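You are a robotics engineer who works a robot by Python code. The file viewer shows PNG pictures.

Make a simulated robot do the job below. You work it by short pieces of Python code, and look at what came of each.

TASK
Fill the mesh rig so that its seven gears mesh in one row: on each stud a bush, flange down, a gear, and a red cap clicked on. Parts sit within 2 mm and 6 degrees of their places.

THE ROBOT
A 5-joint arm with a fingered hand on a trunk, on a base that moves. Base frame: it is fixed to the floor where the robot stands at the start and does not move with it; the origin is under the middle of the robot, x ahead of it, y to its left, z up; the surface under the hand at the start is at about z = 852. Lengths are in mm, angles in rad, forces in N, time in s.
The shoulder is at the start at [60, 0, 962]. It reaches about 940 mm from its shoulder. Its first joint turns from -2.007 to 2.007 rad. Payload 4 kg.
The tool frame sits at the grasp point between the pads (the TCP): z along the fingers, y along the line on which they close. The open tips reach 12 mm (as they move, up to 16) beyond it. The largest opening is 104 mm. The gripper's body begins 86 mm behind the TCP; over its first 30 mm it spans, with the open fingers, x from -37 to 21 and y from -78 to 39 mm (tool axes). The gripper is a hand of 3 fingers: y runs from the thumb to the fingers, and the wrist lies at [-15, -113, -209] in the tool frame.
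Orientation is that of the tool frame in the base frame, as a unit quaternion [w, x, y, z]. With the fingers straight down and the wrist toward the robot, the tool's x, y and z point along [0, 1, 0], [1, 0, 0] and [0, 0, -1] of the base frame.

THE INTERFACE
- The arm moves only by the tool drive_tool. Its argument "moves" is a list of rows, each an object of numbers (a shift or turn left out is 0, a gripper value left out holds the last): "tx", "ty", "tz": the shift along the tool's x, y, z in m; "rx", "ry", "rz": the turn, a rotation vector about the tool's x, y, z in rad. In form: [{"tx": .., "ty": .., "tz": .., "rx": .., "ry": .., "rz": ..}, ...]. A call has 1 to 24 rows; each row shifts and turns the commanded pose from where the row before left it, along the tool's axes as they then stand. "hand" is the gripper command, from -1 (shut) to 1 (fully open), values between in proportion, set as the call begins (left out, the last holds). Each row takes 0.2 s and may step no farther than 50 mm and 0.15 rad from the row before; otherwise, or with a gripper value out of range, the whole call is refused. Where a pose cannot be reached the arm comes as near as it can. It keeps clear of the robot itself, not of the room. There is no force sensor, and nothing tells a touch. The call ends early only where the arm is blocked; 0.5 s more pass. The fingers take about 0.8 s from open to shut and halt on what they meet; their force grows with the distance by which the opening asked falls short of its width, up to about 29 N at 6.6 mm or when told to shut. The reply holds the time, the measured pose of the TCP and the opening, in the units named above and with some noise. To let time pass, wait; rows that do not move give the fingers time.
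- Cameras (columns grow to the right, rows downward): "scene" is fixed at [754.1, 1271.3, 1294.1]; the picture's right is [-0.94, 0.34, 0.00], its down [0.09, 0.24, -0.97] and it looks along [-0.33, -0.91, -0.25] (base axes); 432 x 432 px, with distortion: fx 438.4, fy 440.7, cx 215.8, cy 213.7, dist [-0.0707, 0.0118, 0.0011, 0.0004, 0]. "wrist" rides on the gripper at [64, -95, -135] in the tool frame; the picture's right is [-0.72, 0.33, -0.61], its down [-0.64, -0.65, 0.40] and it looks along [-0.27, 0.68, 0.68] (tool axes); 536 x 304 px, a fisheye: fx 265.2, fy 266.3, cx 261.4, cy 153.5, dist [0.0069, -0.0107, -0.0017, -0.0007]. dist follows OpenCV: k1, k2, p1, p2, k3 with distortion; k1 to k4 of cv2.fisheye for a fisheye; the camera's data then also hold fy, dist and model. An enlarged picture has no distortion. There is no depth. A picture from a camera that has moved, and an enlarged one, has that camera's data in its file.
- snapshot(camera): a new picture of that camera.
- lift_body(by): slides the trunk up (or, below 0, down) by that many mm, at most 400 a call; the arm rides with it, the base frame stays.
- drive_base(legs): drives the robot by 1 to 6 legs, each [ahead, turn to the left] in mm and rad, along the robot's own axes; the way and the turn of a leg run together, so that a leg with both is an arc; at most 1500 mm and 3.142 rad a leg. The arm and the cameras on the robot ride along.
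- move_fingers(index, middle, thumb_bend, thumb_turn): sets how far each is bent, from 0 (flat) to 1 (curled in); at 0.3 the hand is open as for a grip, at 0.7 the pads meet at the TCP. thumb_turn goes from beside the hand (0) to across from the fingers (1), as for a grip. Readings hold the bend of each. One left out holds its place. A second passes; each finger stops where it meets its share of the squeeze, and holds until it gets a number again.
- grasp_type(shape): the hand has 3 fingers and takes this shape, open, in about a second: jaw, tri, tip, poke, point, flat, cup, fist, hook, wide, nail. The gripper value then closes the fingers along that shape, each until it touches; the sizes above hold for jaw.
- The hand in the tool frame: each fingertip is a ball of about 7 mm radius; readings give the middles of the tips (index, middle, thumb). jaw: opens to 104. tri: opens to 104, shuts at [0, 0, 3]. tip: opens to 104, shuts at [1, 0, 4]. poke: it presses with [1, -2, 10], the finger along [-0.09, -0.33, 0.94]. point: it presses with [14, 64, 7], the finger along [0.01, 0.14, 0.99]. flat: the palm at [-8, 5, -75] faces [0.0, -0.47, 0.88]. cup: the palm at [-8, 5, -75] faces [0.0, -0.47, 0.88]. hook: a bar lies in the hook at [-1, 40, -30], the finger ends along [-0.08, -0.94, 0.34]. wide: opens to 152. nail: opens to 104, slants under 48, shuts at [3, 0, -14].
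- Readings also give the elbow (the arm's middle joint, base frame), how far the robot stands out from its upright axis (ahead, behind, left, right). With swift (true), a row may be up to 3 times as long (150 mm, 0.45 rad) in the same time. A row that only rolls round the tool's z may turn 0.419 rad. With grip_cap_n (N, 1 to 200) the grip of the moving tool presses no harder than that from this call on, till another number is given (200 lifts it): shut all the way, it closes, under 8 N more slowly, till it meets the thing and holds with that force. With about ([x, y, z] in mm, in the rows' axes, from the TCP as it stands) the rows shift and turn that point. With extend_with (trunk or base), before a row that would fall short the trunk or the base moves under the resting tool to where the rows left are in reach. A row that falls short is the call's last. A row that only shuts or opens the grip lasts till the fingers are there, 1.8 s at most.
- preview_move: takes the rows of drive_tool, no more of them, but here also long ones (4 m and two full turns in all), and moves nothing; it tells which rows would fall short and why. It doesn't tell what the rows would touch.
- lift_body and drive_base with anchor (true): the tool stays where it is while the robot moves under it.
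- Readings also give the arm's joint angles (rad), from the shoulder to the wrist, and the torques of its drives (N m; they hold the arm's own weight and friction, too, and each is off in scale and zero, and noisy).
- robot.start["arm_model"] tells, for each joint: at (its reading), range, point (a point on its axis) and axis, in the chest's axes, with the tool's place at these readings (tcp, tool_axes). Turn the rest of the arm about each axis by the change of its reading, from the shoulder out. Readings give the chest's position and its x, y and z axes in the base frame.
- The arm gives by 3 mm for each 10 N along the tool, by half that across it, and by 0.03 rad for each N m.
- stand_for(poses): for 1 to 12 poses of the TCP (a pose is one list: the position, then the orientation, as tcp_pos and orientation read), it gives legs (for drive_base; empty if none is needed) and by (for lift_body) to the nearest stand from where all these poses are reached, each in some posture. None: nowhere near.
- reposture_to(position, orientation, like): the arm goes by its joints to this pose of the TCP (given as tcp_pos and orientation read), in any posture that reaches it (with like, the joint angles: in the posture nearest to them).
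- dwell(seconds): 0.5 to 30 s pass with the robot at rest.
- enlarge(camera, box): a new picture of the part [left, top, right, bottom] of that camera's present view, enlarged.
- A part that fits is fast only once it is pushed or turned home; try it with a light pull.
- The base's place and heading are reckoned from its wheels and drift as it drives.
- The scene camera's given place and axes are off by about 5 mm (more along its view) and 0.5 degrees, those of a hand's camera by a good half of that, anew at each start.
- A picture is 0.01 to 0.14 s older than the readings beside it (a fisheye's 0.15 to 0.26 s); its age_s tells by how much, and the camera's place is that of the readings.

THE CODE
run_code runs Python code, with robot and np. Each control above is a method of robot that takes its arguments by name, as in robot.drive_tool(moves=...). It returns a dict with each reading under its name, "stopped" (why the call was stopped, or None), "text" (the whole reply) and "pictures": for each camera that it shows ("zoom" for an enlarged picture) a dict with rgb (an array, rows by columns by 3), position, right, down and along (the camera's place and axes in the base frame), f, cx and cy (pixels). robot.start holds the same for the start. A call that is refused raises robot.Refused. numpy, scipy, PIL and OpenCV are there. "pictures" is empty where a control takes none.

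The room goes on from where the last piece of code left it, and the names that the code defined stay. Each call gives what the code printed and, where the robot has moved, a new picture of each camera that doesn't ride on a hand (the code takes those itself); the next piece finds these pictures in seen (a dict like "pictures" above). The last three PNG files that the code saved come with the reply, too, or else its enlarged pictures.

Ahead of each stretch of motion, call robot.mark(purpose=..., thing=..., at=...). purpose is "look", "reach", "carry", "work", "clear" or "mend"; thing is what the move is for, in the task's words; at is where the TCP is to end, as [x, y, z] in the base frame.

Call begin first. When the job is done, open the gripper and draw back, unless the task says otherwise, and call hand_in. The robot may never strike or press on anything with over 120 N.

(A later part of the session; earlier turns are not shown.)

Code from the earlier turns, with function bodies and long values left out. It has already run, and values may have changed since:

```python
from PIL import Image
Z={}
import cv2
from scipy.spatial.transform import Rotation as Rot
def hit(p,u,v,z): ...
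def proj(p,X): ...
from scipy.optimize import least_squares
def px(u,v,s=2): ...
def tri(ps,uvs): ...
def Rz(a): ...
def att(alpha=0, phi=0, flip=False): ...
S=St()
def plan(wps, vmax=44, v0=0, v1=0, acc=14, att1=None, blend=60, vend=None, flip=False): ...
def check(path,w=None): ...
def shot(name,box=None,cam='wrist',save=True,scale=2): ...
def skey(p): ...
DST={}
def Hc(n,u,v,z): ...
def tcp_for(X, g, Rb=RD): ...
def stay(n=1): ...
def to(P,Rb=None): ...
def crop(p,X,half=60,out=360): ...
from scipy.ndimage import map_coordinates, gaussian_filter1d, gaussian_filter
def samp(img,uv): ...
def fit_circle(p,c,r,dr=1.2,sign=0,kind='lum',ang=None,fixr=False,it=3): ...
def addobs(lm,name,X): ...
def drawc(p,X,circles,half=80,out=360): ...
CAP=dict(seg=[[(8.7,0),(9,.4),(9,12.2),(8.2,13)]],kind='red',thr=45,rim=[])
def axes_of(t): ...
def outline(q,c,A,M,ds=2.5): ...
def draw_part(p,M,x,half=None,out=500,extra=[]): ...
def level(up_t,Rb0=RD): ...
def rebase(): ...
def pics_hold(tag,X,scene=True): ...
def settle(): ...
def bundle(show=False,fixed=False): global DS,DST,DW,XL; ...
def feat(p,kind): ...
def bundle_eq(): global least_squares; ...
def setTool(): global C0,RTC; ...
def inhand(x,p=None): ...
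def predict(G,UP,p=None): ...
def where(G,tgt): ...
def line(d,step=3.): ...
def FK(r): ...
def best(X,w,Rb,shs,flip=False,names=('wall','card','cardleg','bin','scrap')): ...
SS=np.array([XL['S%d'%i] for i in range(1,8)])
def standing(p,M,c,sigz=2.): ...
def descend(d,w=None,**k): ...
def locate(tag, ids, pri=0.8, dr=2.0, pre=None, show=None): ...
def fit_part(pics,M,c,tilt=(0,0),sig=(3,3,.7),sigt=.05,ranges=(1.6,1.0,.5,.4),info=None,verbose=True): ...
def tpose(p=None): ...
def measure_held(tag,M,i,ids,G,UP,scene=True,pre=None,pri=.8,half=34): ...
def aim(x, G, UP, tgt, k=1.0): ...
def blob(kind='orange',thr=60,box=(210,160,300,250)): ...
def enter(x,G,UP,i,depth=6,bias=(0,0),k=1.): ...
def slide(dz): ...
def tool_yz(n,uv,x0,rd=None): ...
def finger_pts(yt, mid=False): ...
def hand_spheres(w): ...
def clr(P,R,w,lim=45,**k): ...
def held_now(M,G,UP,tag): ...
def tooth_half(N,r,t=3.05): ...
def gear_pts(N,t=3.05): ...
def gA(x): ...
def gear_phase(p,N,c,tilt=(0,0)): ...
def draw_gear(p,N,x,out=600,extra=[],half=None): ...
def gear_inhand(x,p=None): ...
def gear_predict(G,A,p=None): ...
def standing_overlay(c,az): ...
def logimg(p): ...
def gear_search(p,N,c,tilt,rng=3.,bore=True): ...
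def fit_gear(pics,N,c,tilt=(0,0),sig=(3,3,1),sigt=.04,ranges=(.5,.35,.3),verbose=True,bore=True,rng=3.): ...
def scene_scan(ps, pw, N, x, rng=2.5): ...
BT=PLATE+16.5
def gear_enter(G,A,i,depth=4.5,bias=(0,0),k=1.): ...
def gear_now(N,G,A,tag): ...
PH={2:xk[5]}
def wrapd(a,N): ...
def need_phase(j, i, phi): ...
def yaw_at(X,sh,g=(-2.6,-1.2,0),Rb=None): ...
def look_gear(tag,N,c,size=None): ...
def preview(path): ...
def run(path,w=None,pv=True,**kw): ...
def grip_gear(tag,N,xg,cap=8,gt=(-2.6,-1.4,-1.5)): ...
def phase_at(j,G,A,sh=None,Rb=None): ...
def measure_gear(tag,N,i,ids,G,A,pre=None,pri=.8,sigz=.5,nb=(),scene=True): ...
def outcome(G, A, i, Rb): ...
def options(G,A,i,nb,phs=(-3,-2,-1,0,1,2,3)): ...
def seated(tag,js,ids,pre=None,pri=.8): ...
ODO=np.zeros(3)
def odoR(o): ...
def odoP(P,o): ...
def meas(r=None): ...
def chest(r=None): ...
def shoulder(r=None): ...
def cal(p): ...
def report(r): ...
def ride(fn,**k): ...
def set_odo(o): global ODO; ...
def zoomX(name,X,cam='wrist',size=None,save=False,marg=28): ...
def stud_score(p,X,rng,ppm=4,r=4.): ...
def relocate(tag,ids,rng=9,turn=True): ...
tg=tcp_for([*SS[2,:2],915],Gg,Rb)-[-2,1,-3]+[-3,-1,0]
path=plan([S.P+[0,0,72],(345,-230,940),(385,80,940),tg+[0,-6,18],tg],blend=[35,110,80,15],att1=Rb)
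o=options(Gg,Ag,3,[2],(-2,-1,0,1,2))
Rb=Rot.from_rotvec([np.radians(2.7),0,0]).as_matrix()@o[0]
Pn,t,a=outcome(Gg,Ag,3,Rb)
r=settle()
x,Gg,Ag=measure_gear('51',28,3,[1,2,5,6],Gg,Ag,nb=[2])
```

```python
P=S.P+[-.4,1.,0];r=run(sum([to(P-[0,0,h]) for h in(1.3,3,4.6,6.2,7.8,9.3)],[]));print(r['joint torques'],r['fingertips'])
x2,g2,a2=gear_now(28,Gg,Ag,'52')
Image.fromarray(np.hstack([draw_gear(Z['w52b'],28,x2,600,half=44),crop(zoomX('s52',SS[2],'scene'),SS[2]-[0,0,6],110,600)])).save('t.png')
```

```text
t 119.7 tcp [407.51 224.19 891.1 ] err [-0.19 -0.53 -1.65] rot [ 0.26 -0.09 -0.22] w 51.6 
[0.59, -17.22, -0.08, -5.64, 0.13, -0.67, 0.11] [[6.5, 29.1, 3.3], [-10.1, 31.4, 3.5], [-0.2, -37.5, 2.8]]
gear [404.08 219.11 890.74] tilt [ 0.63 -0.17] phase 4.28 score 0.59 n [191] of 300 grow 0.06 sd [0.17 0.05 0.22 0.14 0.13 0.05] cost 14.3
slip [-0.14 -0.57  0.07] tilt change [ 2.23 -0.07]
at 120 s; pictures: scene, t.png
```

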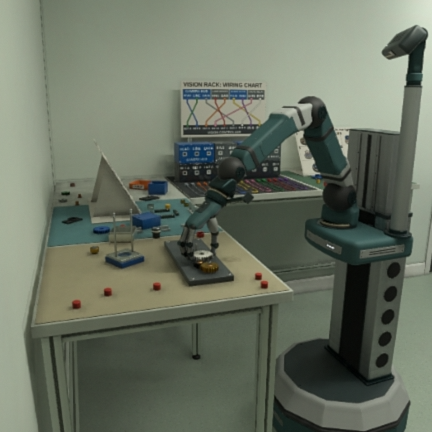

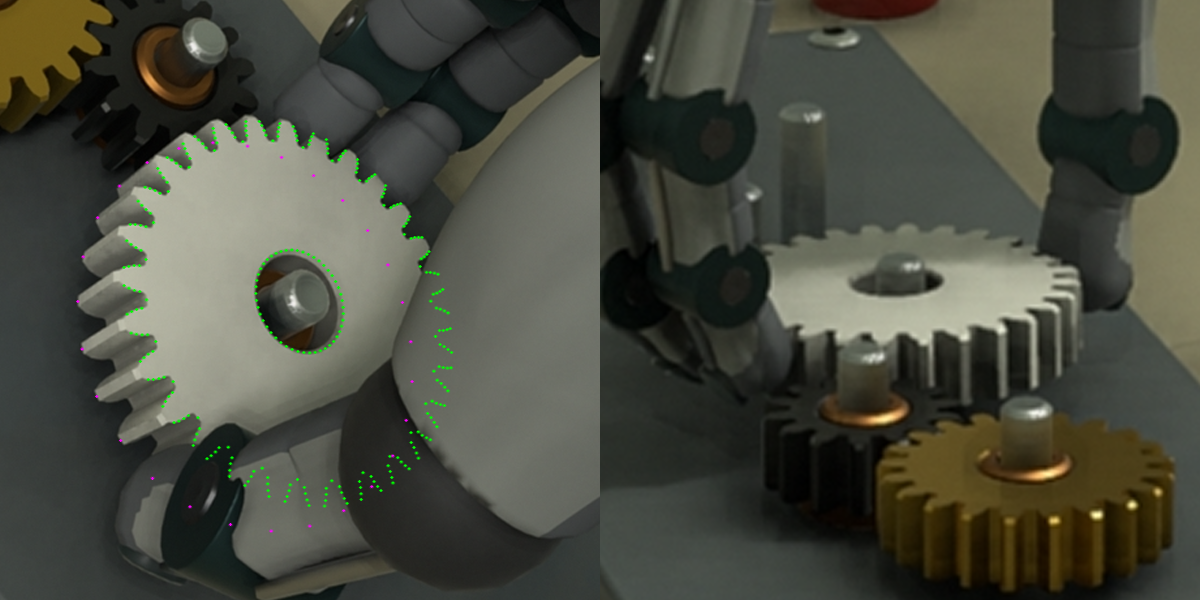

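```python
slide(6.2)
robot.mark(purpose='clear',thing='white gear',at=list(S.P+[0,0,40]))
r=run(stay(1),w=66);print(r['fingertips'])
seated('53',[3,2,1],[1,2,3,5,6]);print('mesh',wrapd(np.degrees(PH[1])-need_phase(1,2,PH[2]),21),wrapd(np.degrees(PH[3])-need_phase(3,2,PH[2]),28))
```

```text
t 120.5 tcp [407.01 222.09 884.8 ] err [-0.69 -2.63 -1.75] rot [ 0.26 -0.09 -0.22] w 50.9 
t 121.8 tcp [407.01 222.19 884.4 ] err [-0.69 -2.53 -2.15] rot [ 0.17 -0.02 -0.21] w 68.8 
[[6.6, 40.5, 4.3], [-10.9, 40.2, 4.4], [0.2, -41.7, 3.3]]
 stud 1 [-1.03  0.8   0.  ] 3.98 0.03 True
 stud 2 [-1.1   1.16  0.  ] 4.01 0.04 True
 stud 3 [-1.12  0.68  0.  ] 3.37 0.22 False
 stud 5 [-0.48  1.97  0.  ] 4.0 0.04 True
 stud 6 [-0.41  2.05  0.  ] 4.03 0.05 True
 camera shift [-0.13 -1.14  0.99]
gear [404.53 216.97 884.9 ] tilt [-0.15 -0.2 ] phase 2.75 score 0.63 n [197] of 300 grow 0.05 sd [0.21 0.06 0.27 0.15 0.13 0.05] cost 13.7
 stud 3 off [-0.03 -0.16  1.1 ]
gear [423.16 255.13 884.36] tilt [-0.08  0.07] phase 17.78 score 0.78 n [153] of 174 grow 0.02 sd [0.36 0.03 0.4  0.25 0.23 0.14] cost 15.6
 stud 2 off [-0.23  0.25  0.56]
gear [406.57 285.65 884.6 ] tilt [-0.05 -0.09] phase 13.18 score 0.92 n [229] of 237 grow 0.05 sd [0.21 0.07 0.27 0.13 0.12 0.07] cost 11.8
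 stud 1 off [-0.56 -0.34  0.8 ]
mesh 0.47112290668890466 -0.019278867961645574
at 122 s; pictures: scene, t.png
```

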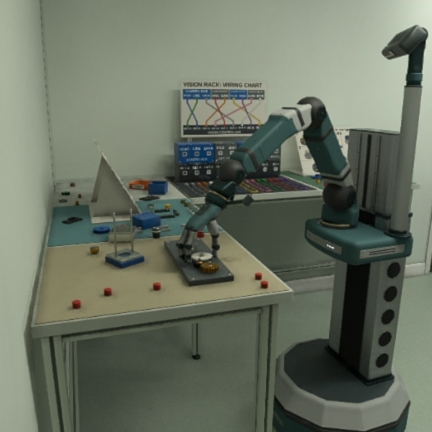

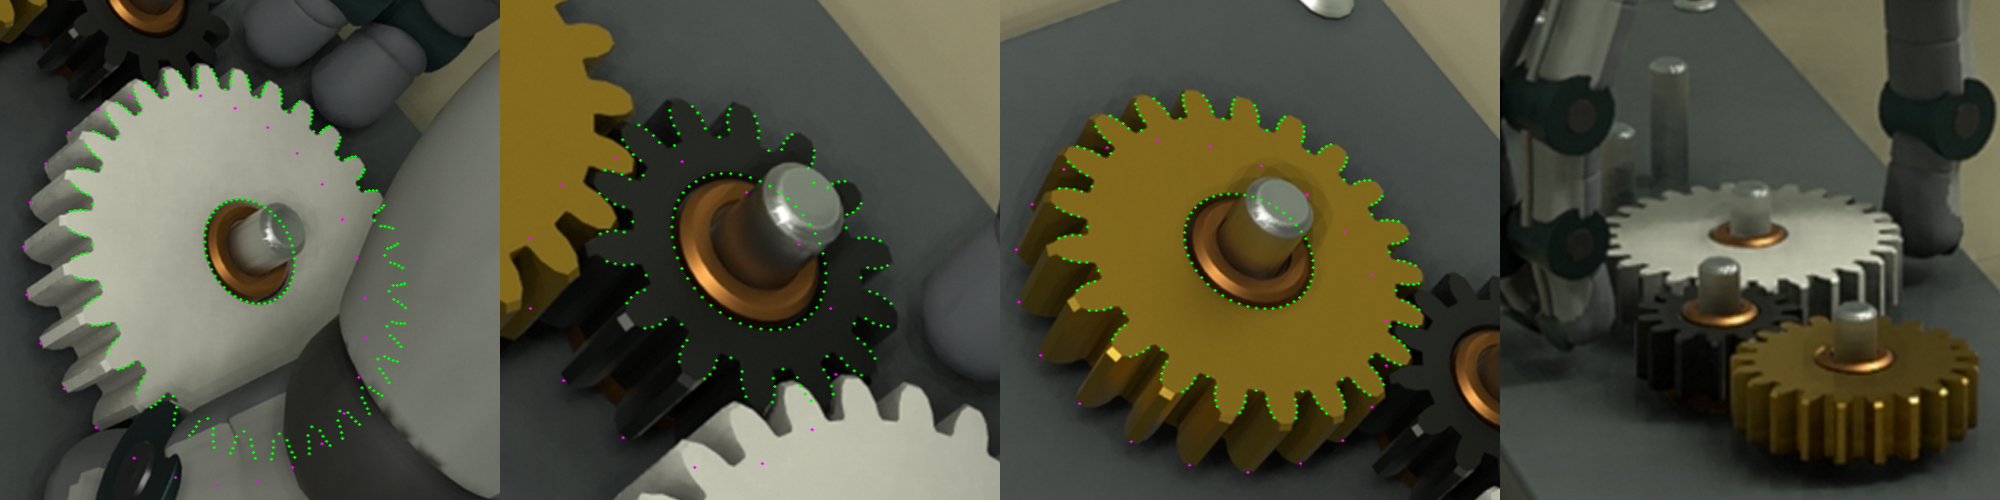

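```python
shot('s54',[232,232,432,432],'scene');shot('s55',[170,150,370,350],'scene');shot('s56',[290,330,392,432],'scene')
```

```text
at 122 s; pictures: s54.png, s55.png, s56.png
```

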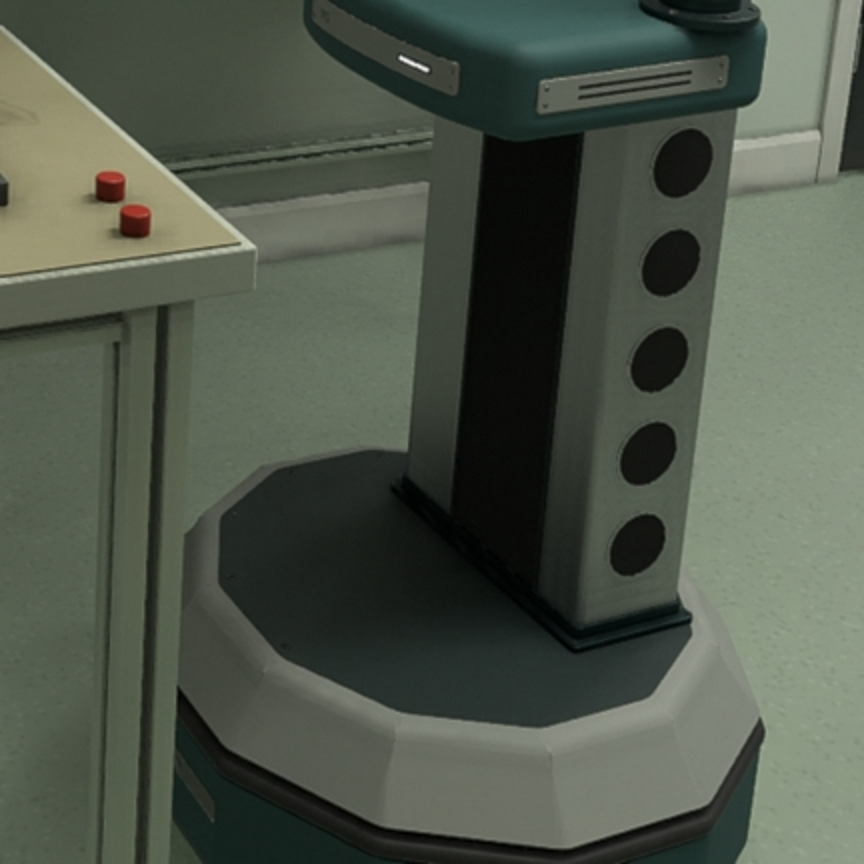

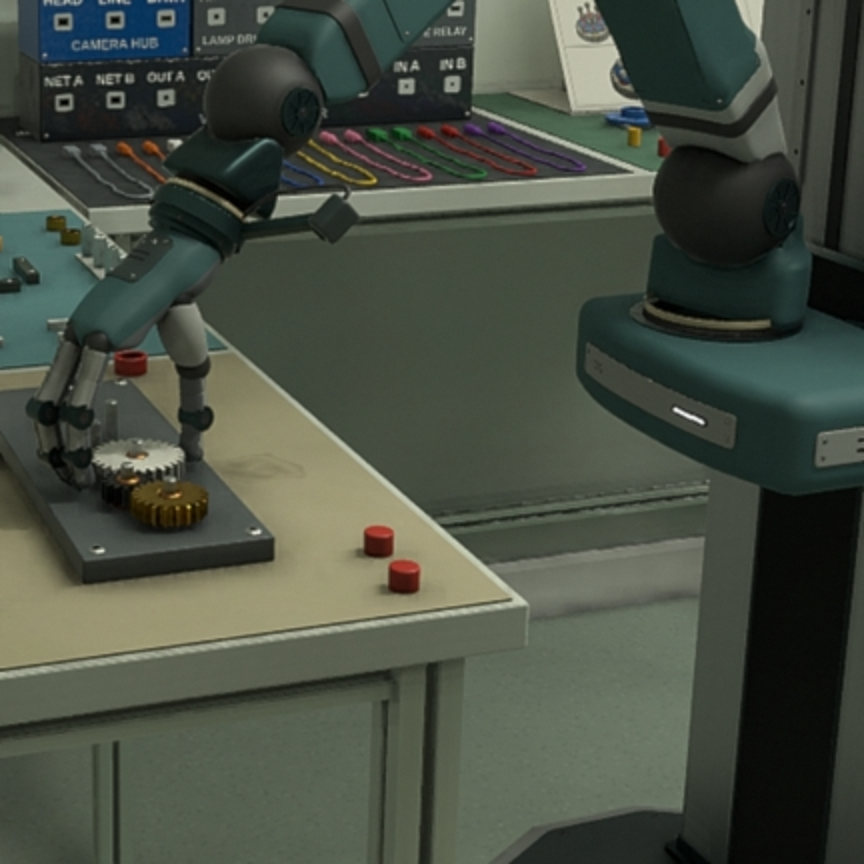

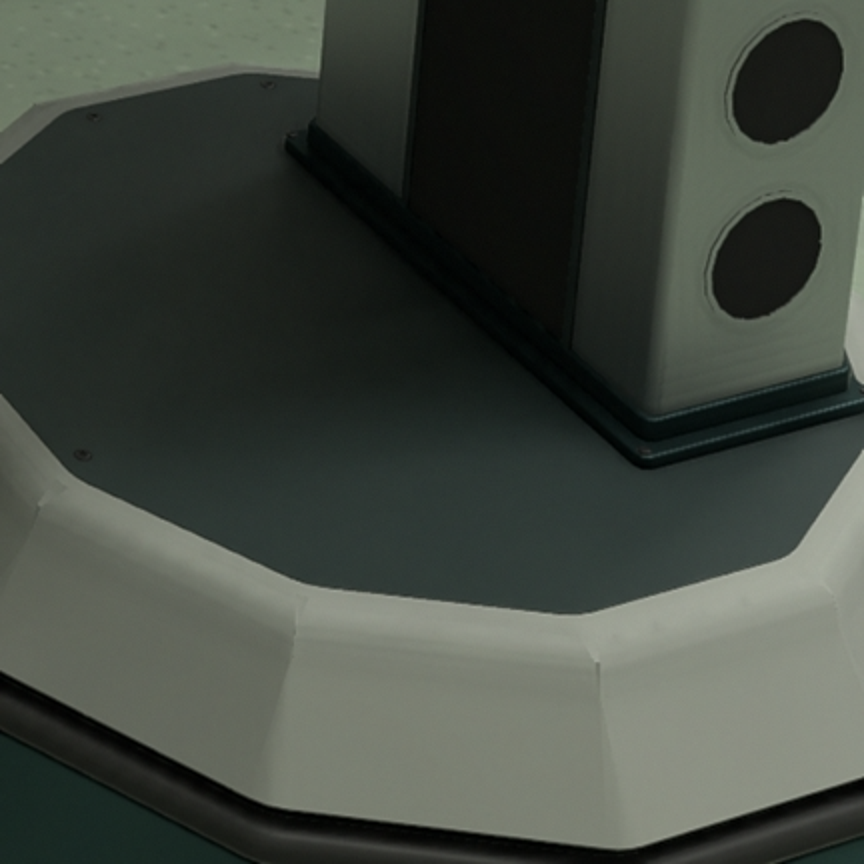

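```python
c0_,A0_=np.array([1.1,.6,0]),np.eye(3);c1_,A1_=chest();c1_=np.r_[c1_[:2],0]
def inrobot(p,c,A):
    q=dict(cal(p));q['position']=A.T@(q['position']-c)
    for k in('right','down','along'): q[k]=A.T@q[k]
    return q
qa=inrobot(Z['j'],c0_,A0_);qb=inrobot(Z['s54'],c1_,A1_)
for nm,a,b in[('col foot FL',(490,735),(578,651)),('col foot FR',(353,578),(391,489)),('col foot BL',(601,703),(692,619)),('hole',(576,291),(683,162)),('chest plate a',(416,219),(539,82)),('chest plate b',(601,195),(727,56)),('chest light',(314,200),(414,64)),('deck',(447,808),(547,728)),('deck2',(552,778),(652,697))]:
    print(nm,tri([qa,qb],[px(*a),px(*b)]))
zf=tri([qa,qb],[px(490,735),px(578,651)])[2]
print('column',[hit(qb,*px(*uv),zf+20)[:2] for uv in[(406,478),(580,626),(680,602)]])
print('deck',[hit(qb,*px(*uv),zf)[:2].round() for uv in[(367,449),(272,469),(221,515),(220,585),(280,656),(402,713),(547,728),(652,697),(692,630)]])
for z in(170,185,200): print('bumper',z,[hit(qb,*px(*uv),z)[:2].round() for uv in[(222,768),(382,845),(565,862),(715,820),(765,735)]],[hit(qa,*px(*uv),z)[:2].round() for uv in[(112,740),(665,808),(165,835)]])
print('chest bottom',[hit(qb,*px(520,141),z) for z in(750,765,780)],[hit(qb,*px(305,25),z) for z in(765,800)])
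print('leg',[Hc('j',*uv,0) for uv in[(47,572),(76,572),(61,580)]],'t2 edge',Hc('s55',90,213,851),Hc('s55',640,178,851),'table edge',Hc('s55',526,604,851),Hc('s55',228,350,851),Hc('c',610,320,851))
```

```text
col foot FL [-38.91 138.31 255.33]
col foot FR [ -49.74 -164.45  238.29]
col foot BL [-174.19  129.87  250.07]
hole [-108.    121.84  704.69]
chest plate a [103.57 185.85 824.36]
chest plate b [-78.78 184.16 823.28]
chest light [150.52  93.45 814.16]
deck [ 52.29 210.93 254.97]
deck2 [-70.88 196.93 242.26]
column [array([ -38.48, -125.54]), array([-44.08, 131.67]), array([-153.13,  134.34])]
deck [array([ -53., -215.]), array([  63., -215.]), array([ 155., -158.]), array([213., -56.]), array([214.,  53.]), array([156., 154.]), array([ 53., 212.]), array([-58., 210.]), array([-156.,  149.])]
bumper 170 [array([277.,  71.]), array([197., 196.]), array([ 67., 264.]), array([-84., 269.]), array([-204.,  201.])] [array([274., -80.]), array([-208.,  197.]), array([271.,  65.])]
bumper 185 [array([287.,  86.]), array([208., 211.]), array([ 79., 277.]), array([-69., 282.]), array([-188.,  215.])] [array([280., -62.]), array([-195.,  212.]), array([277.,  81.])]
bumper 200 [array([296., 102.]), array([218., 225.]), array([ 92., 290.]), array([-55., 295.]), array([-171.,  229.])] [array([286., -44.]), array([-182.,  226.]), array([283.,  97.])]
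chest bottom [array([ 68.26, 127.98, 750.  ]), array([ 93.86, 159.03, 765.  ]), array([119.46, 190.09, 780.  ])] [array([  96.14, -152.31,  765.  ]), array([155.72, -59.19, 800.  ])]
leg [array([ 173.26, -645.54,    0.  ]), array([ 134.53, -631.79,    0.  ]), array([ 160.49, -620.2 ,    0.  ])] t2 edge [ 196.06 -571.04  851.  ] [-453.   -540.19  851.  ] table edge [246.95 426.13 851.  ] [232.89 -71.61 851.  ] [ 213.56 -517.67  851.  ]
at 122 s; pictures: none, as the robot has not moved
```

```python
RC=att(np.radians(-2));GCAP=np.array([-2.8,-1.6,11.6])
C1=np.array([*XL['cap1'][:2],853.2]);Pg=tcp_for(C1,GCAP,RC);tg=Pg+[0,0,30]-[-1.5,-1,-2]
run(to(S.P+[0,0,9])+to(S.P+[0,0,27]))
robot.mark(purpose='reach',thing='red cap',at=list(Pg))
path=plan([S.P+[-20,25,32],tg+[15,-15,45],tg],blend=[25,30],att1=RC);print(len(path),check(path,66))
run(path,w=33);settle()
def look_round(tag,M,c,sigz=.7):
    shot('w'+tag,save=False);p=zoomX('w'+tag+'b',np.array(c)+[0,0,7]);x=fit_part([p],M,c,sig=(4,4,sigz),sigt=.002,ranges=(3.5,2,1.2,.6,.4));print('rel',inhand(x)[0]);Image.fromarray(draw_part(p,M,x,out=700)).save('t.png');return x
x=look_round('57',CAP,C1,2)
xs=fit_part([zoomX('s57',C1,'scene')],CAP,x[:3],sig=(3,.1,3),sigt=.002)
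Image.fromarray(np.hstack([draw_part(Z['w57b'],CAP,x,out=700),draw_part(Z['s57'],CAP,xs,out=700)])).save('t.png')
```

```text
t 122.7 tcp [405.71 224.39 910.9 ] err [-1.99 -0.33 -2.65] rot [ 0.17 -0.02 -0.22] w 68.3 
8 {'rig': 21}
t 124.8 tcp [296.46 341.74 893.9 ] err [ 0.08 -1.06 -2.95] rot [ 0.12  0.09 -0.15] w 33.2 
t 125.3 tcp [296.36 341.94 894.2 ] err [-0.02 -0.86 -2.65] rot [ 0.12  0.09 -0.15] w 33.2 
fit [293.98 339.27 853.93] tilt [ 0.02 -0.01] n [155] sd [0.3  0.05 0.42 0.11 0.11] cam [ 0. -0. -0.] cost 8.8
rel [-0.65 -4.81 39.16]
fit [296.36 339.27 853.76] tilt [-0.01  0.  ] n [47] sd [0.16 0.1  0.13 0.11 0.11] cam [0. 0. 0.] cost 1.8
at 125 s; pictures: scene, t.png
```

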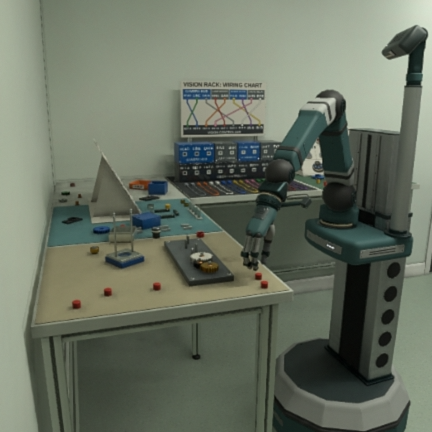

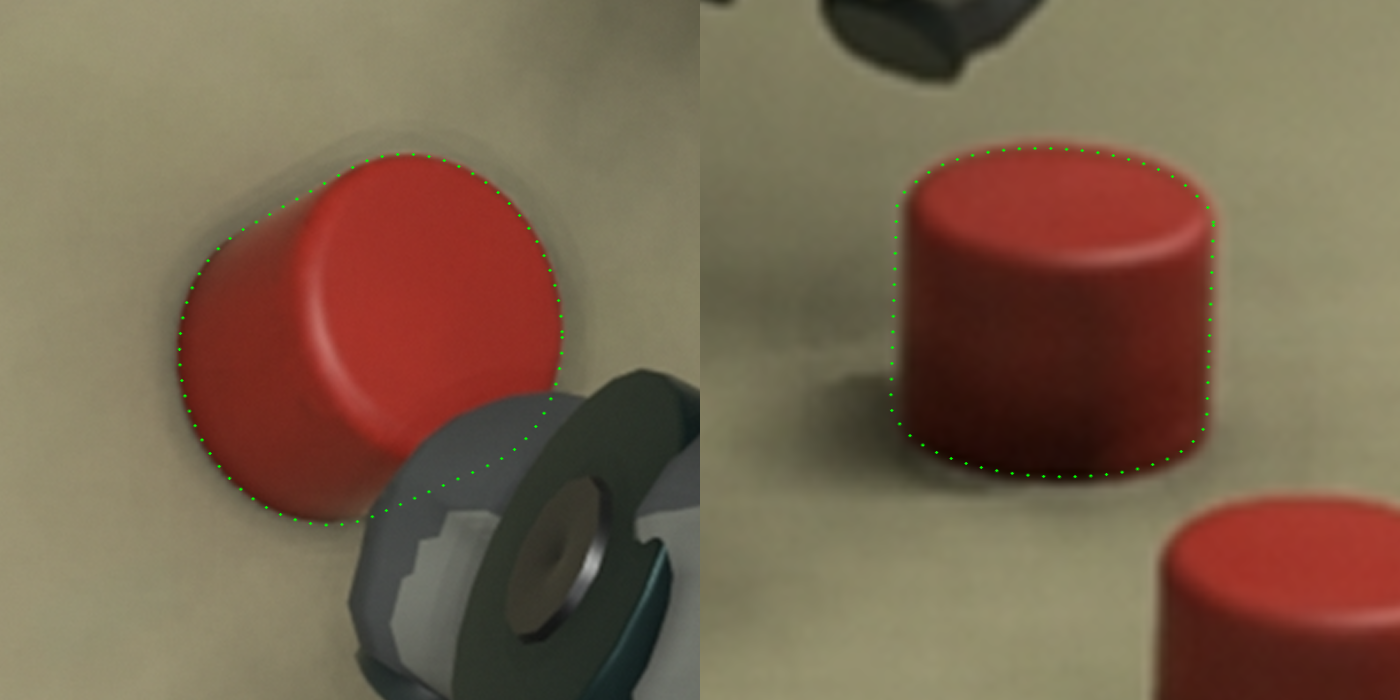

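```python
P,R=tpose();d=x[:3]-(P+R@np.array([-2.8,-1.6,11.2]));print(d);descend(d)
r=run(stay(1),w=0,grip_cap_n=10);S.w=12;print(r['bend'],r['fingertips'])
assert 7<r['width']<16
shot('w58',save=False);p=shot('w58b',[196,166,286,256],save=False);P,R=tpose(p)
x=fit_part([p],CAP,P+R@[-2.8,-2,11.3],sig=(2,2,.6));G,UP=inhand(x,p);print(G,UP);im0=draw_part(p,CAP,x,out=600)
Rb=RC;tg=tcp_for([*SS[1,:2],903],G,Rb)-[-1.5,-1,-2.2]
robot.mark(purpose='carry',thing='red cap',at=list(tg-[0,0,20]))
path=plan([S.P+[0,0,72],tg+[-8,5,22],tg],blend=[35,18],att1=Rb);print(len(path),check(path))
run(path);r=settle();print(r['fingertips'])
x,G,UP=measure_held('59',CAP,2,[1,4,5],G,UP)
```

```text
[ -3.15   0.6  -28.04]
t 126.6 tcp [292.26 342.64 866.4 ] err [-0.97 -0.76 -2.4 ] rot [ 0.18  0.19 -0.37] w 33.2 
t 128.1 tcp [292.16 342.64 866.5 ] err [-1.07 -0.76 -2.3 ] rot [ 0.18  0.19 -0.37] w 10.2 
[0.66, 0.64, 0.66, 1.0] [[6.3, 11.0, 4.0], [-10.6, 14.2, 3.6], [-0.1, -12.4, 3.9]]
fit [293.3  338.36 855.39] tilt [ 0.23 -2.34] n [109] sd [0.52 0.14 0.46 0.86 2.08] cam [ 0.  0. -0.] cost 9.1
[-3.2  -3.82 10.66] [ 0.02 -0.   -1.  ]
8 {'rig': 12}
t 130.2 tcp [425.22 258.08 914.7 ] err [-1.68 -2.05 -1.29] rot [ 0.04  0.36 -0.18] w 10.6 
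t 130.7 tcp [425.12 257.78 915.  ] err [-1.78 -2.35 -0.99] rot [-0.12  0.33 -0.18] w 10.6 
[[6.4, 9.5, 4.2], [-11.0, 13.9, 3.1], [-0.1, -12.4, 3.9]]
 stud 1 [-0.25  1.42  0.  ] 4.02 0.03 True
 stud 4 [-0.09  1.79  0.  ] 4.0 0.03 True
 stud 5 [-0.01  1.78  0.  ] 4.02 0.04 True
 camera shift [-0.19 -1.44  0.46]
fit [424.65 252.21 904.26] tilt [ 0.82 -2.68] n [71, 0] sd [0.72 0.17 0.71 0.8  2.48] cam [ 0.02 -0.02 -0.05] cost 4.8
in hand [-4.05 -3.33  9.52] [ 0.01 -0.02 -1.  ] offset [ 1.26 -2.67 10.97]
at 131 s; pictures: scene, t.png
```

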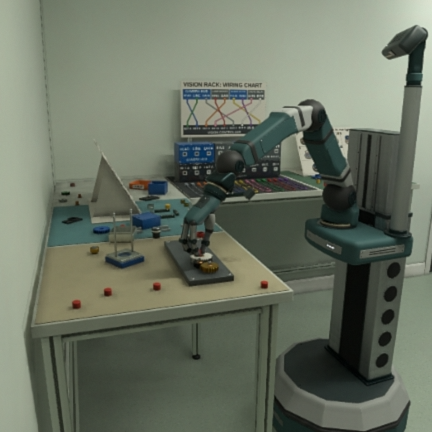

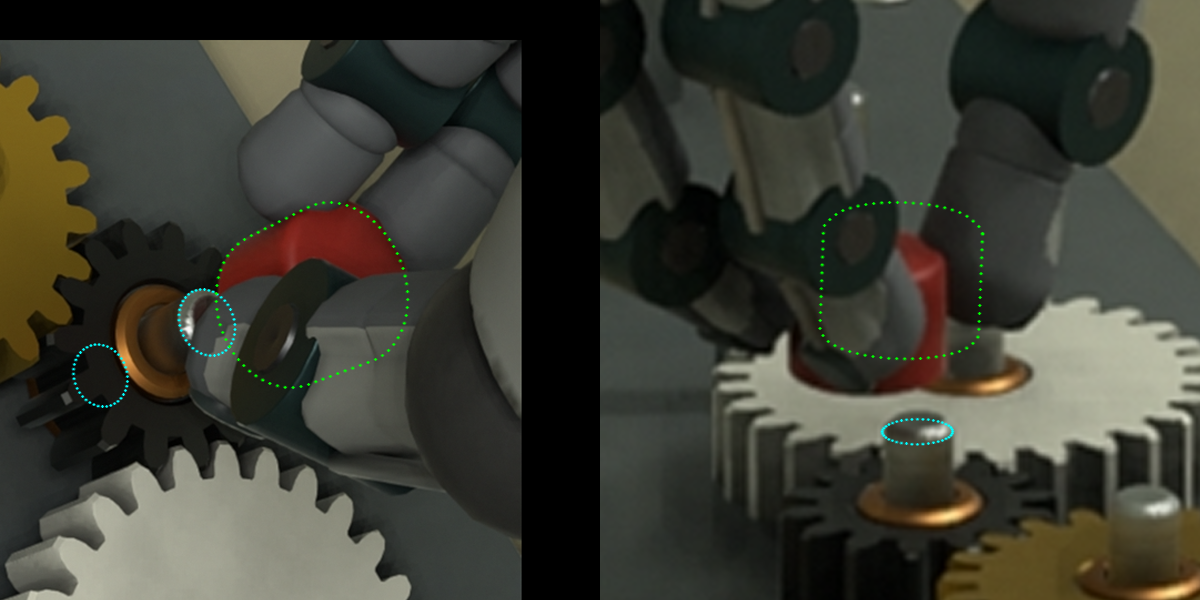

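```python
def ray_init(pw,ps,M,x,rng=6):
    # slide the part along the wrist ray to where it covers the coloured pixels of the scene picture best
    q=cal(ps);m=feat(ps,M['kind'])[...,0]>M['thr']+10;v=x[:3]-cal(pw)['position'];v/=abs(v[2]);A=axes_of(x[3:5]);best=(-1e9,0)
    for d in np.arange(-rng,rng+.01,.25):
        L,N=outline(q,x[:3]+v*d,A,M,1.5);uv=proj(q,x[:3]+v*d+L@A.T);f=m[...,None].astype(float);a=samp(f,uv-2*N)[:,0];b=samp(f,uv+2*N)[:,0];s=np.sum(a-b)-np.sum(b)-.3*abs(d)
        if s>best[0]: best=(s,d)
    print('ray shift',best);return x[:3]+v*best[1]
def measure_held(tag,M,i,ids,G,UP,scene=True,pre=None,pri=.8,half=34,sigt=.04):
    A,d=locate(tag,ids,pre=pre,pri=pri);pp=pics_hold(tag,SS[i-1]+[0,0,10],scene)
    c,t=predict(G,UP);x=fit_part(pp[:1],M,c,t,sig=(2,2,.7),sigt=sigt/2,ranges=(2.2,1.2,.6,.4),verbose=not scene)
    if scene: x=fit_part(pp,M,ray_init(*pp,M,x),x[3:5],sig=(2,2,2),sigt=sigt,ranges=(1.2,.8,.5,.4),info=A)
    g,u=inhand(x);print('in hand',g,u,'offset',x[:3]-SS[i-1])
    ex=[(SS[i-1],4)]
    Image.fromarray(np.hstack([draw_part(p,M,x,half=half,out=700,extra=ex) for p in pp])).save('t.png');return x,g,u
x,G,UP=measure_held('59',CAP,2,[1,4,5],np.array([-4,-2.5,11.3]),np.array([0,.02,-1]),half=26)
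```

```text
stud 1 [-0.25  1.42  0.  ] 4.02 0.02 True
 stud 4 [-0.09  1.79  0.  ] 4.01 0.03 True
 stud 5 [-0.    1.78  0.  ] 4.03 0.04 True
 camera shift [-0.19 -1.44  0.46]
ray shift (np.float64(44.05678037008076), np.float64(3.25))
fit [428.13 251.75 900.98] tilt [ 1.1  -0.98] n [71, 19] sd [0.22 0.15 0.16 0.86 1.63] cam [-0.01  0.01 -0.03] cost 9.0
in hand [-5.8  -0.35 12.91] [-0.01  0.01 -1.  ] offset [ 4.74 -3.13  7.7 ]
at 131 s; pictures: t.png
```

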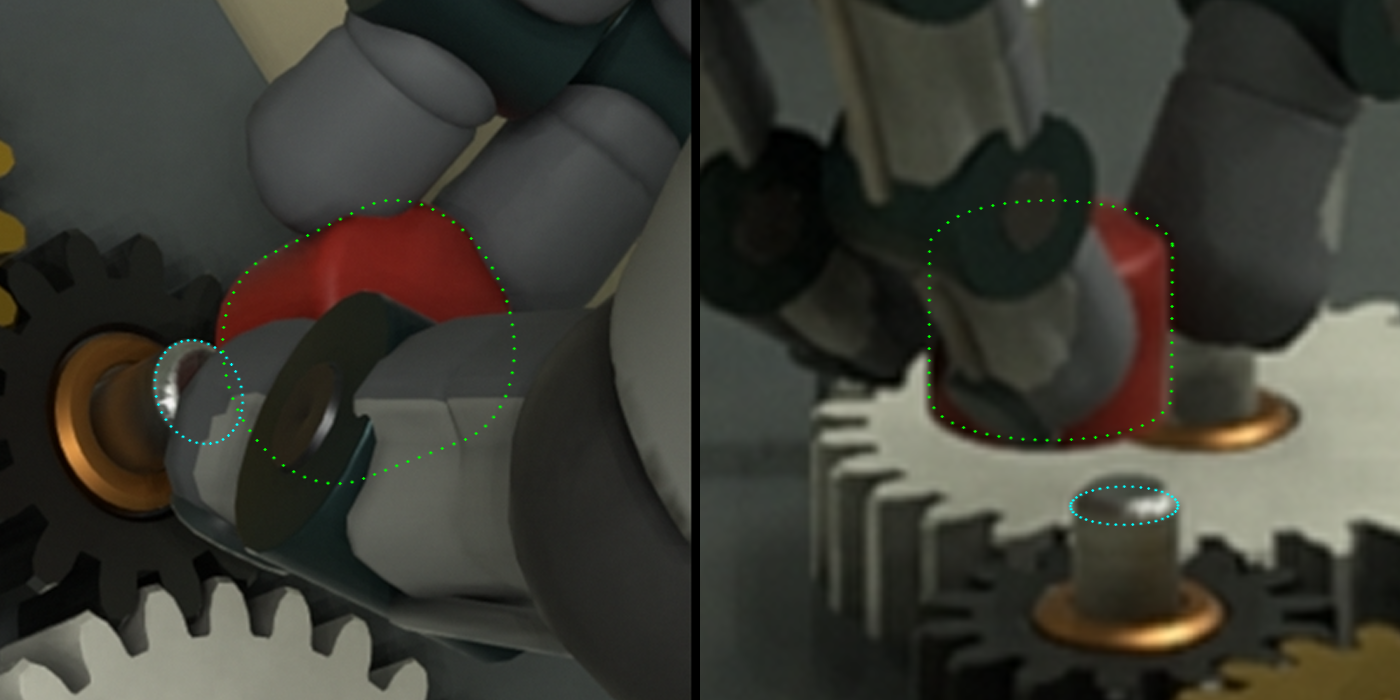

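```python
P1,Rb=aim(x,G,UP,SS[1]+[0,0,1.2],k=.7);print(P1-S.P)
run(to((P1+S.P)/2+[0,0,2.5],Rb)+to(P1+[0,0,3.6],Rb)+to(P1+[0,0,2.4],Rb));r=settle();print(r['fingertips'],r['joint torques'])
x,G,UP=measure_held('60',CAP,2,[1,4,5],G,UP,half=26)
```

```text
[-4.69  3.26 -6.55]
t 131.6 tcp [419.43 261.78 909.3 ] err [-2.79 -1.61 -2.54] rot [ 0.1   0.28 -0.25] w 10.6 
t 132.1 tcp [419.43 261.78 909.3 ] err [-2.79 -1.61 -2.54] rot [ 0.1   0.28 -0.25] w 10.6 
[[6.4, 9.5, 4.2], [-11.0, 13.9, 3.1], [-0.1, -12.4, 3.9]] [0.59, -18.83, -0.06, -5.99, 0.25, -0.58, 0.12]
 stud 1 [-0.78  1.37  0.  ] 4.0 0.03 True
 stud 4 [-0.78  2.26  0.  ] 3.99 0.04 True
 stud 5 [-0.63  2.41  0.  ] 4.0 0.04 True
 camera shift [-0.05 -1.41  1.1 ]
ray shift (np.float64(40.01979321472562), np.float64(0.25))
fit [423.51 255.6  896.6 ] tilt [ 0.91 -0.39] n [68, 14] sd [0.24 0.16 0.19 0.94 1.63] cam [-0.01  0.01 -0.02] cost 8.8
in hand [-5.71 -0.48 12.71] [-0.01  0.   -1.  ] offset [0.12 0.72 3.32]
at 132 s; pictures: scene, t.png
```

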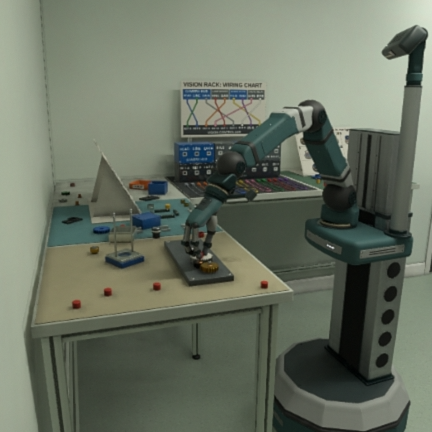

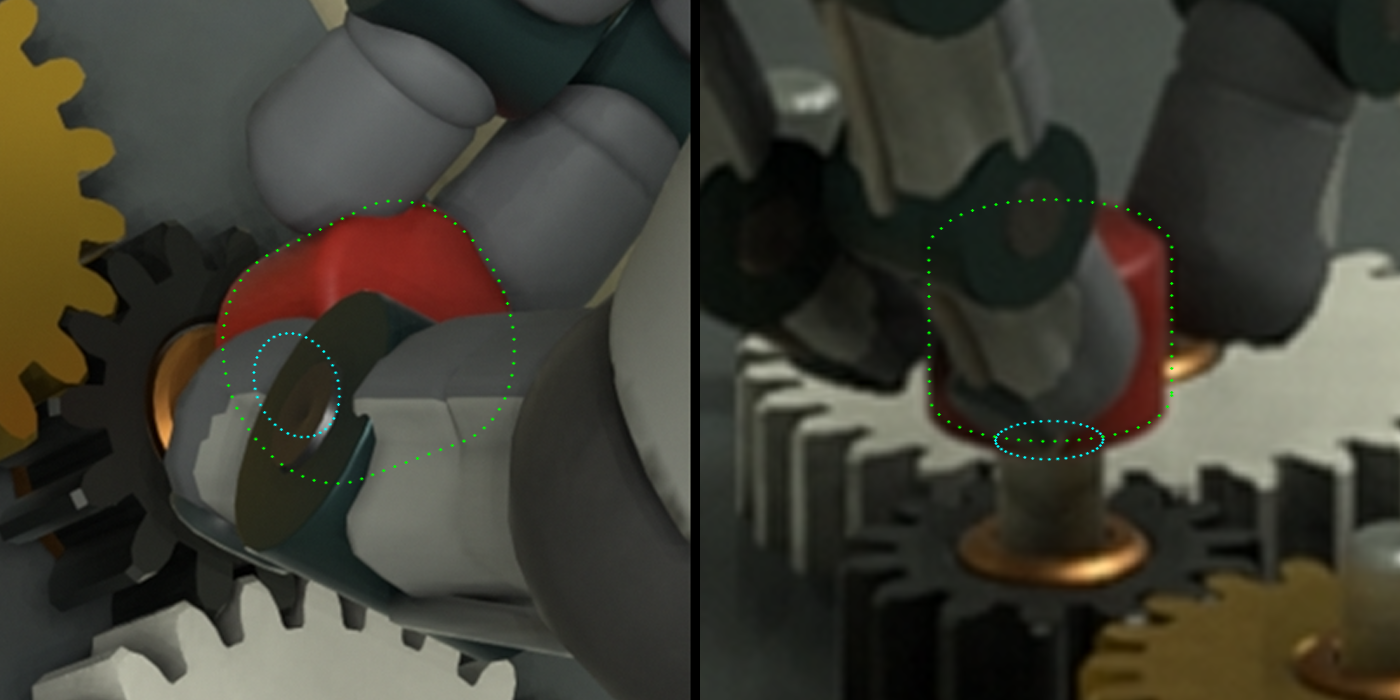

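```python
P=S.P+[-.5,-.6,0];r=run(sum([to(P-[0,0,h]) for h in(1.,2.5,4,5.5,7)],[]));print(r['joint torques'],r['fingertips'])
def cap_view(tag,i,z=None):
    s=zoomX('s'+tag,SS[i-1],'scene');shot('w'+tag,save=False);w=shot('w'+tag+'b',[196,166,286,256],save=False);c=np.array([*SS[i-1,:2],BT])
    im=drawc(s,c+[0,0,8],[(c,9),(c+[0,0,13],9)],50,700);Image.fromarray(np.hstack([cv2.resize(w['rgb'],(700,700)),im])).save('t.png')
cap_view('61',2)
```

```text
t 133.4 tcp [421.33 261.78 902.5 ] err [-0.39 -1.01 -2.34] rot [ 0.11  0.28 -0.47] w 10.5 
[0.31, -18.49, 0.18, -5.97, 0.2, -0.89, 0.17] [[6.4, 9.5, 4.2], [-10.7, 13.7, 3.3], [0.9, -12.1, 3.4]]
at 133 s; pictures: scene, t.png
```

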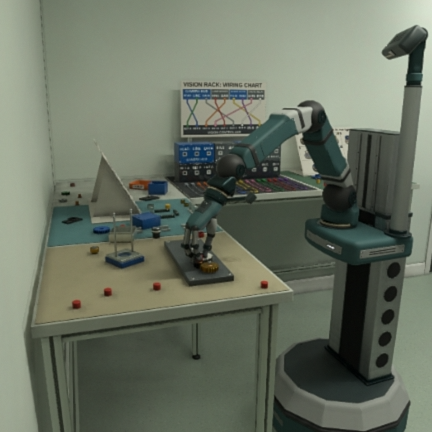

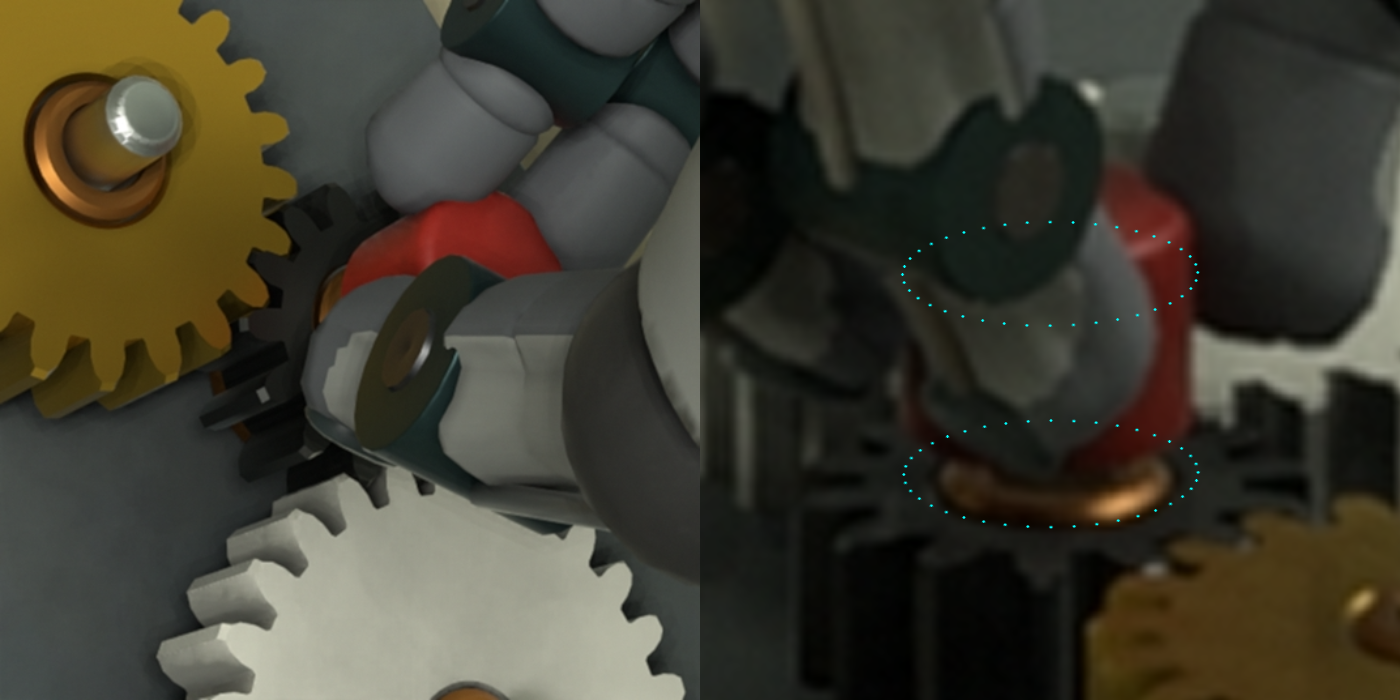

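```python
P=S.P.copy();r=run(sum([to(P-[0,0,h]) for h in(1,2.5,4,5.5,7,7)],[]),grip_cap_n=20);print(r['joint torques'],r['fingertips'])
cap_view('62',2)
```

```text
t 134.9 tcp [419.23 262.18 900.1 ] err [-2.49 -0.61  2.26] rot [ 0.3   0.16 -0.31] w 9.1 
[3.51, -14.56, -0.16, -3.98, 0.23, -0.2, -0.1] [[5.3, 5.7, 3.2], [-10.7, 13.7, 3.3], [1.6, -10.5, 1.7]]
at 135 s; pictures: scene, t.png
```

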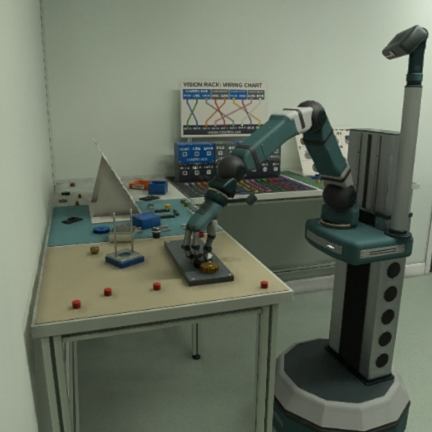

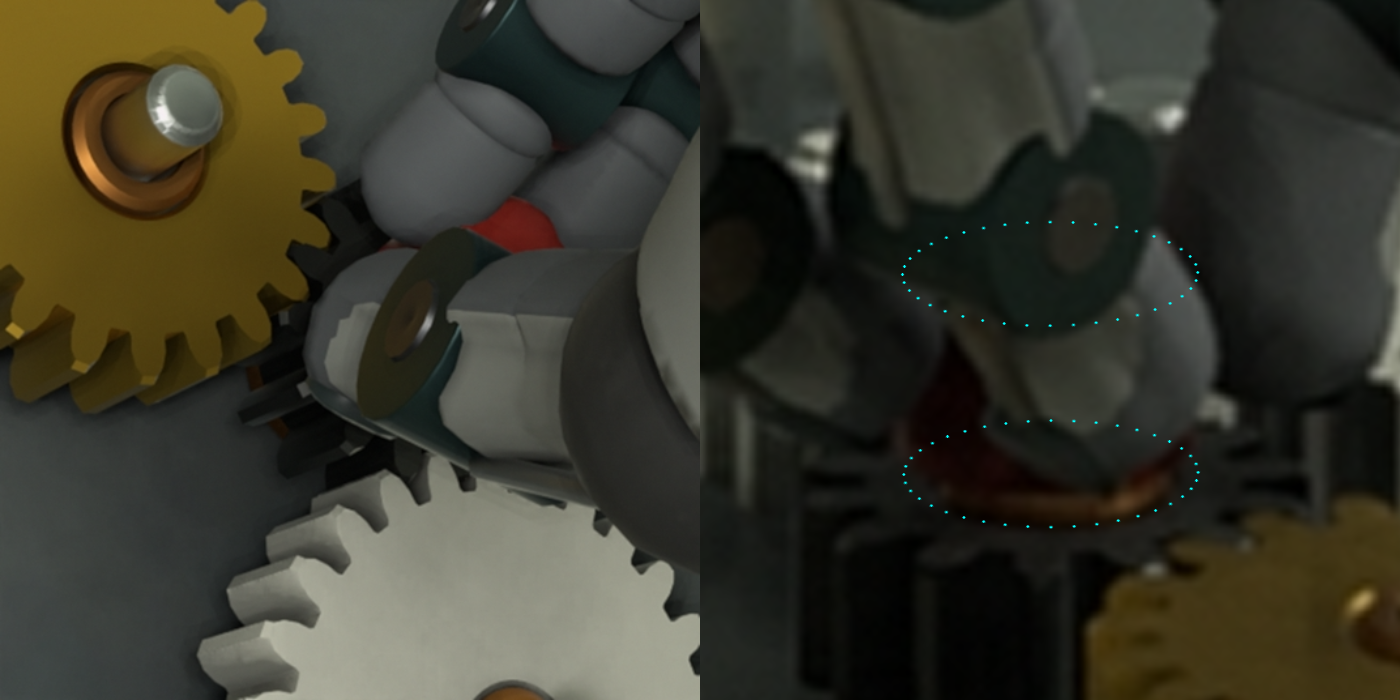

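```python
P=S.P.copy();r=run(sum([to(P-[0,0,h]) for h in(1.7,3.4,5,5)],[]));print(r['joint torques'],r['fingertips'])
cap_view('63',2)
```

```text
t 135.8 tcp [419.63 263.78 896.8 ] err [-2.09  0.99  3.96] rot [ 0.23  0.06 -0.38] w 9.3 
[5.58, -11.11, 0.19, -2.23, 0.17, 0.09, -0.23] [[5.3, 5.7, 3.2], [-10.1, 13.1, 2.7], [1.9, -10.9, 1.6]]
at 136 s; pictures: scene, t.png
```

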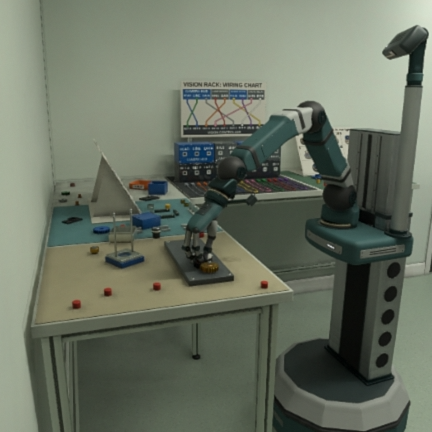

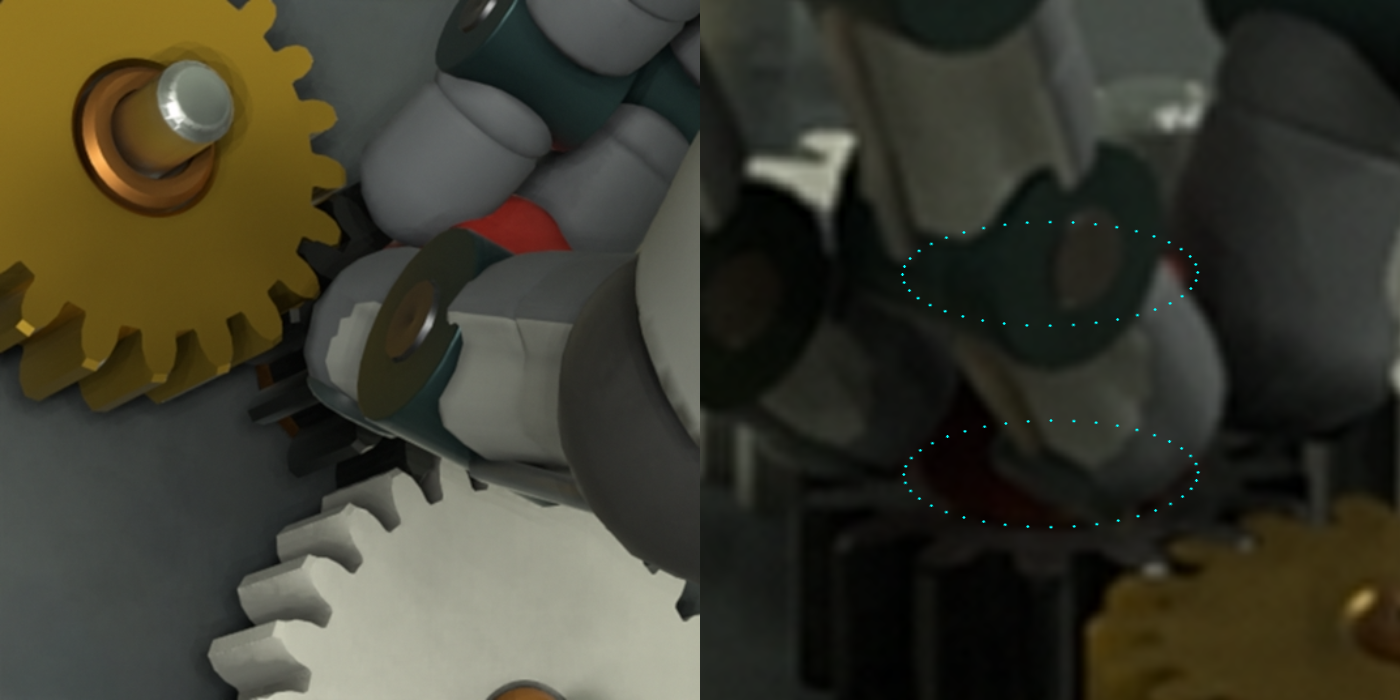

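```python
P=S.P.copy();r=run(sum([to(P+[-.5*k,1.3*k,h]) for k,h in((.5,3),(1,6),(1,8.5),(1,10),(1,10))],[]),grip_cap_n=8);print(r['joint torques'],r['fingertips'])
cap_view('64',2)
```

```text
t 137.1 tcp [418.63 264.68 899.7 ] err [-2.59  0.59 -3.14] rot [ 0.04  0.19 -0.29] w 8.9 
[3.69, -19.75, 0.13, -7.44, 0.12, -1.03, 0.04] [[6.1, 8.9, 3.3], [-10.8, 14.2, 2.7], [0.0, -10.8, 3.0]]
at 137 s; pictures: scene, t.png
```

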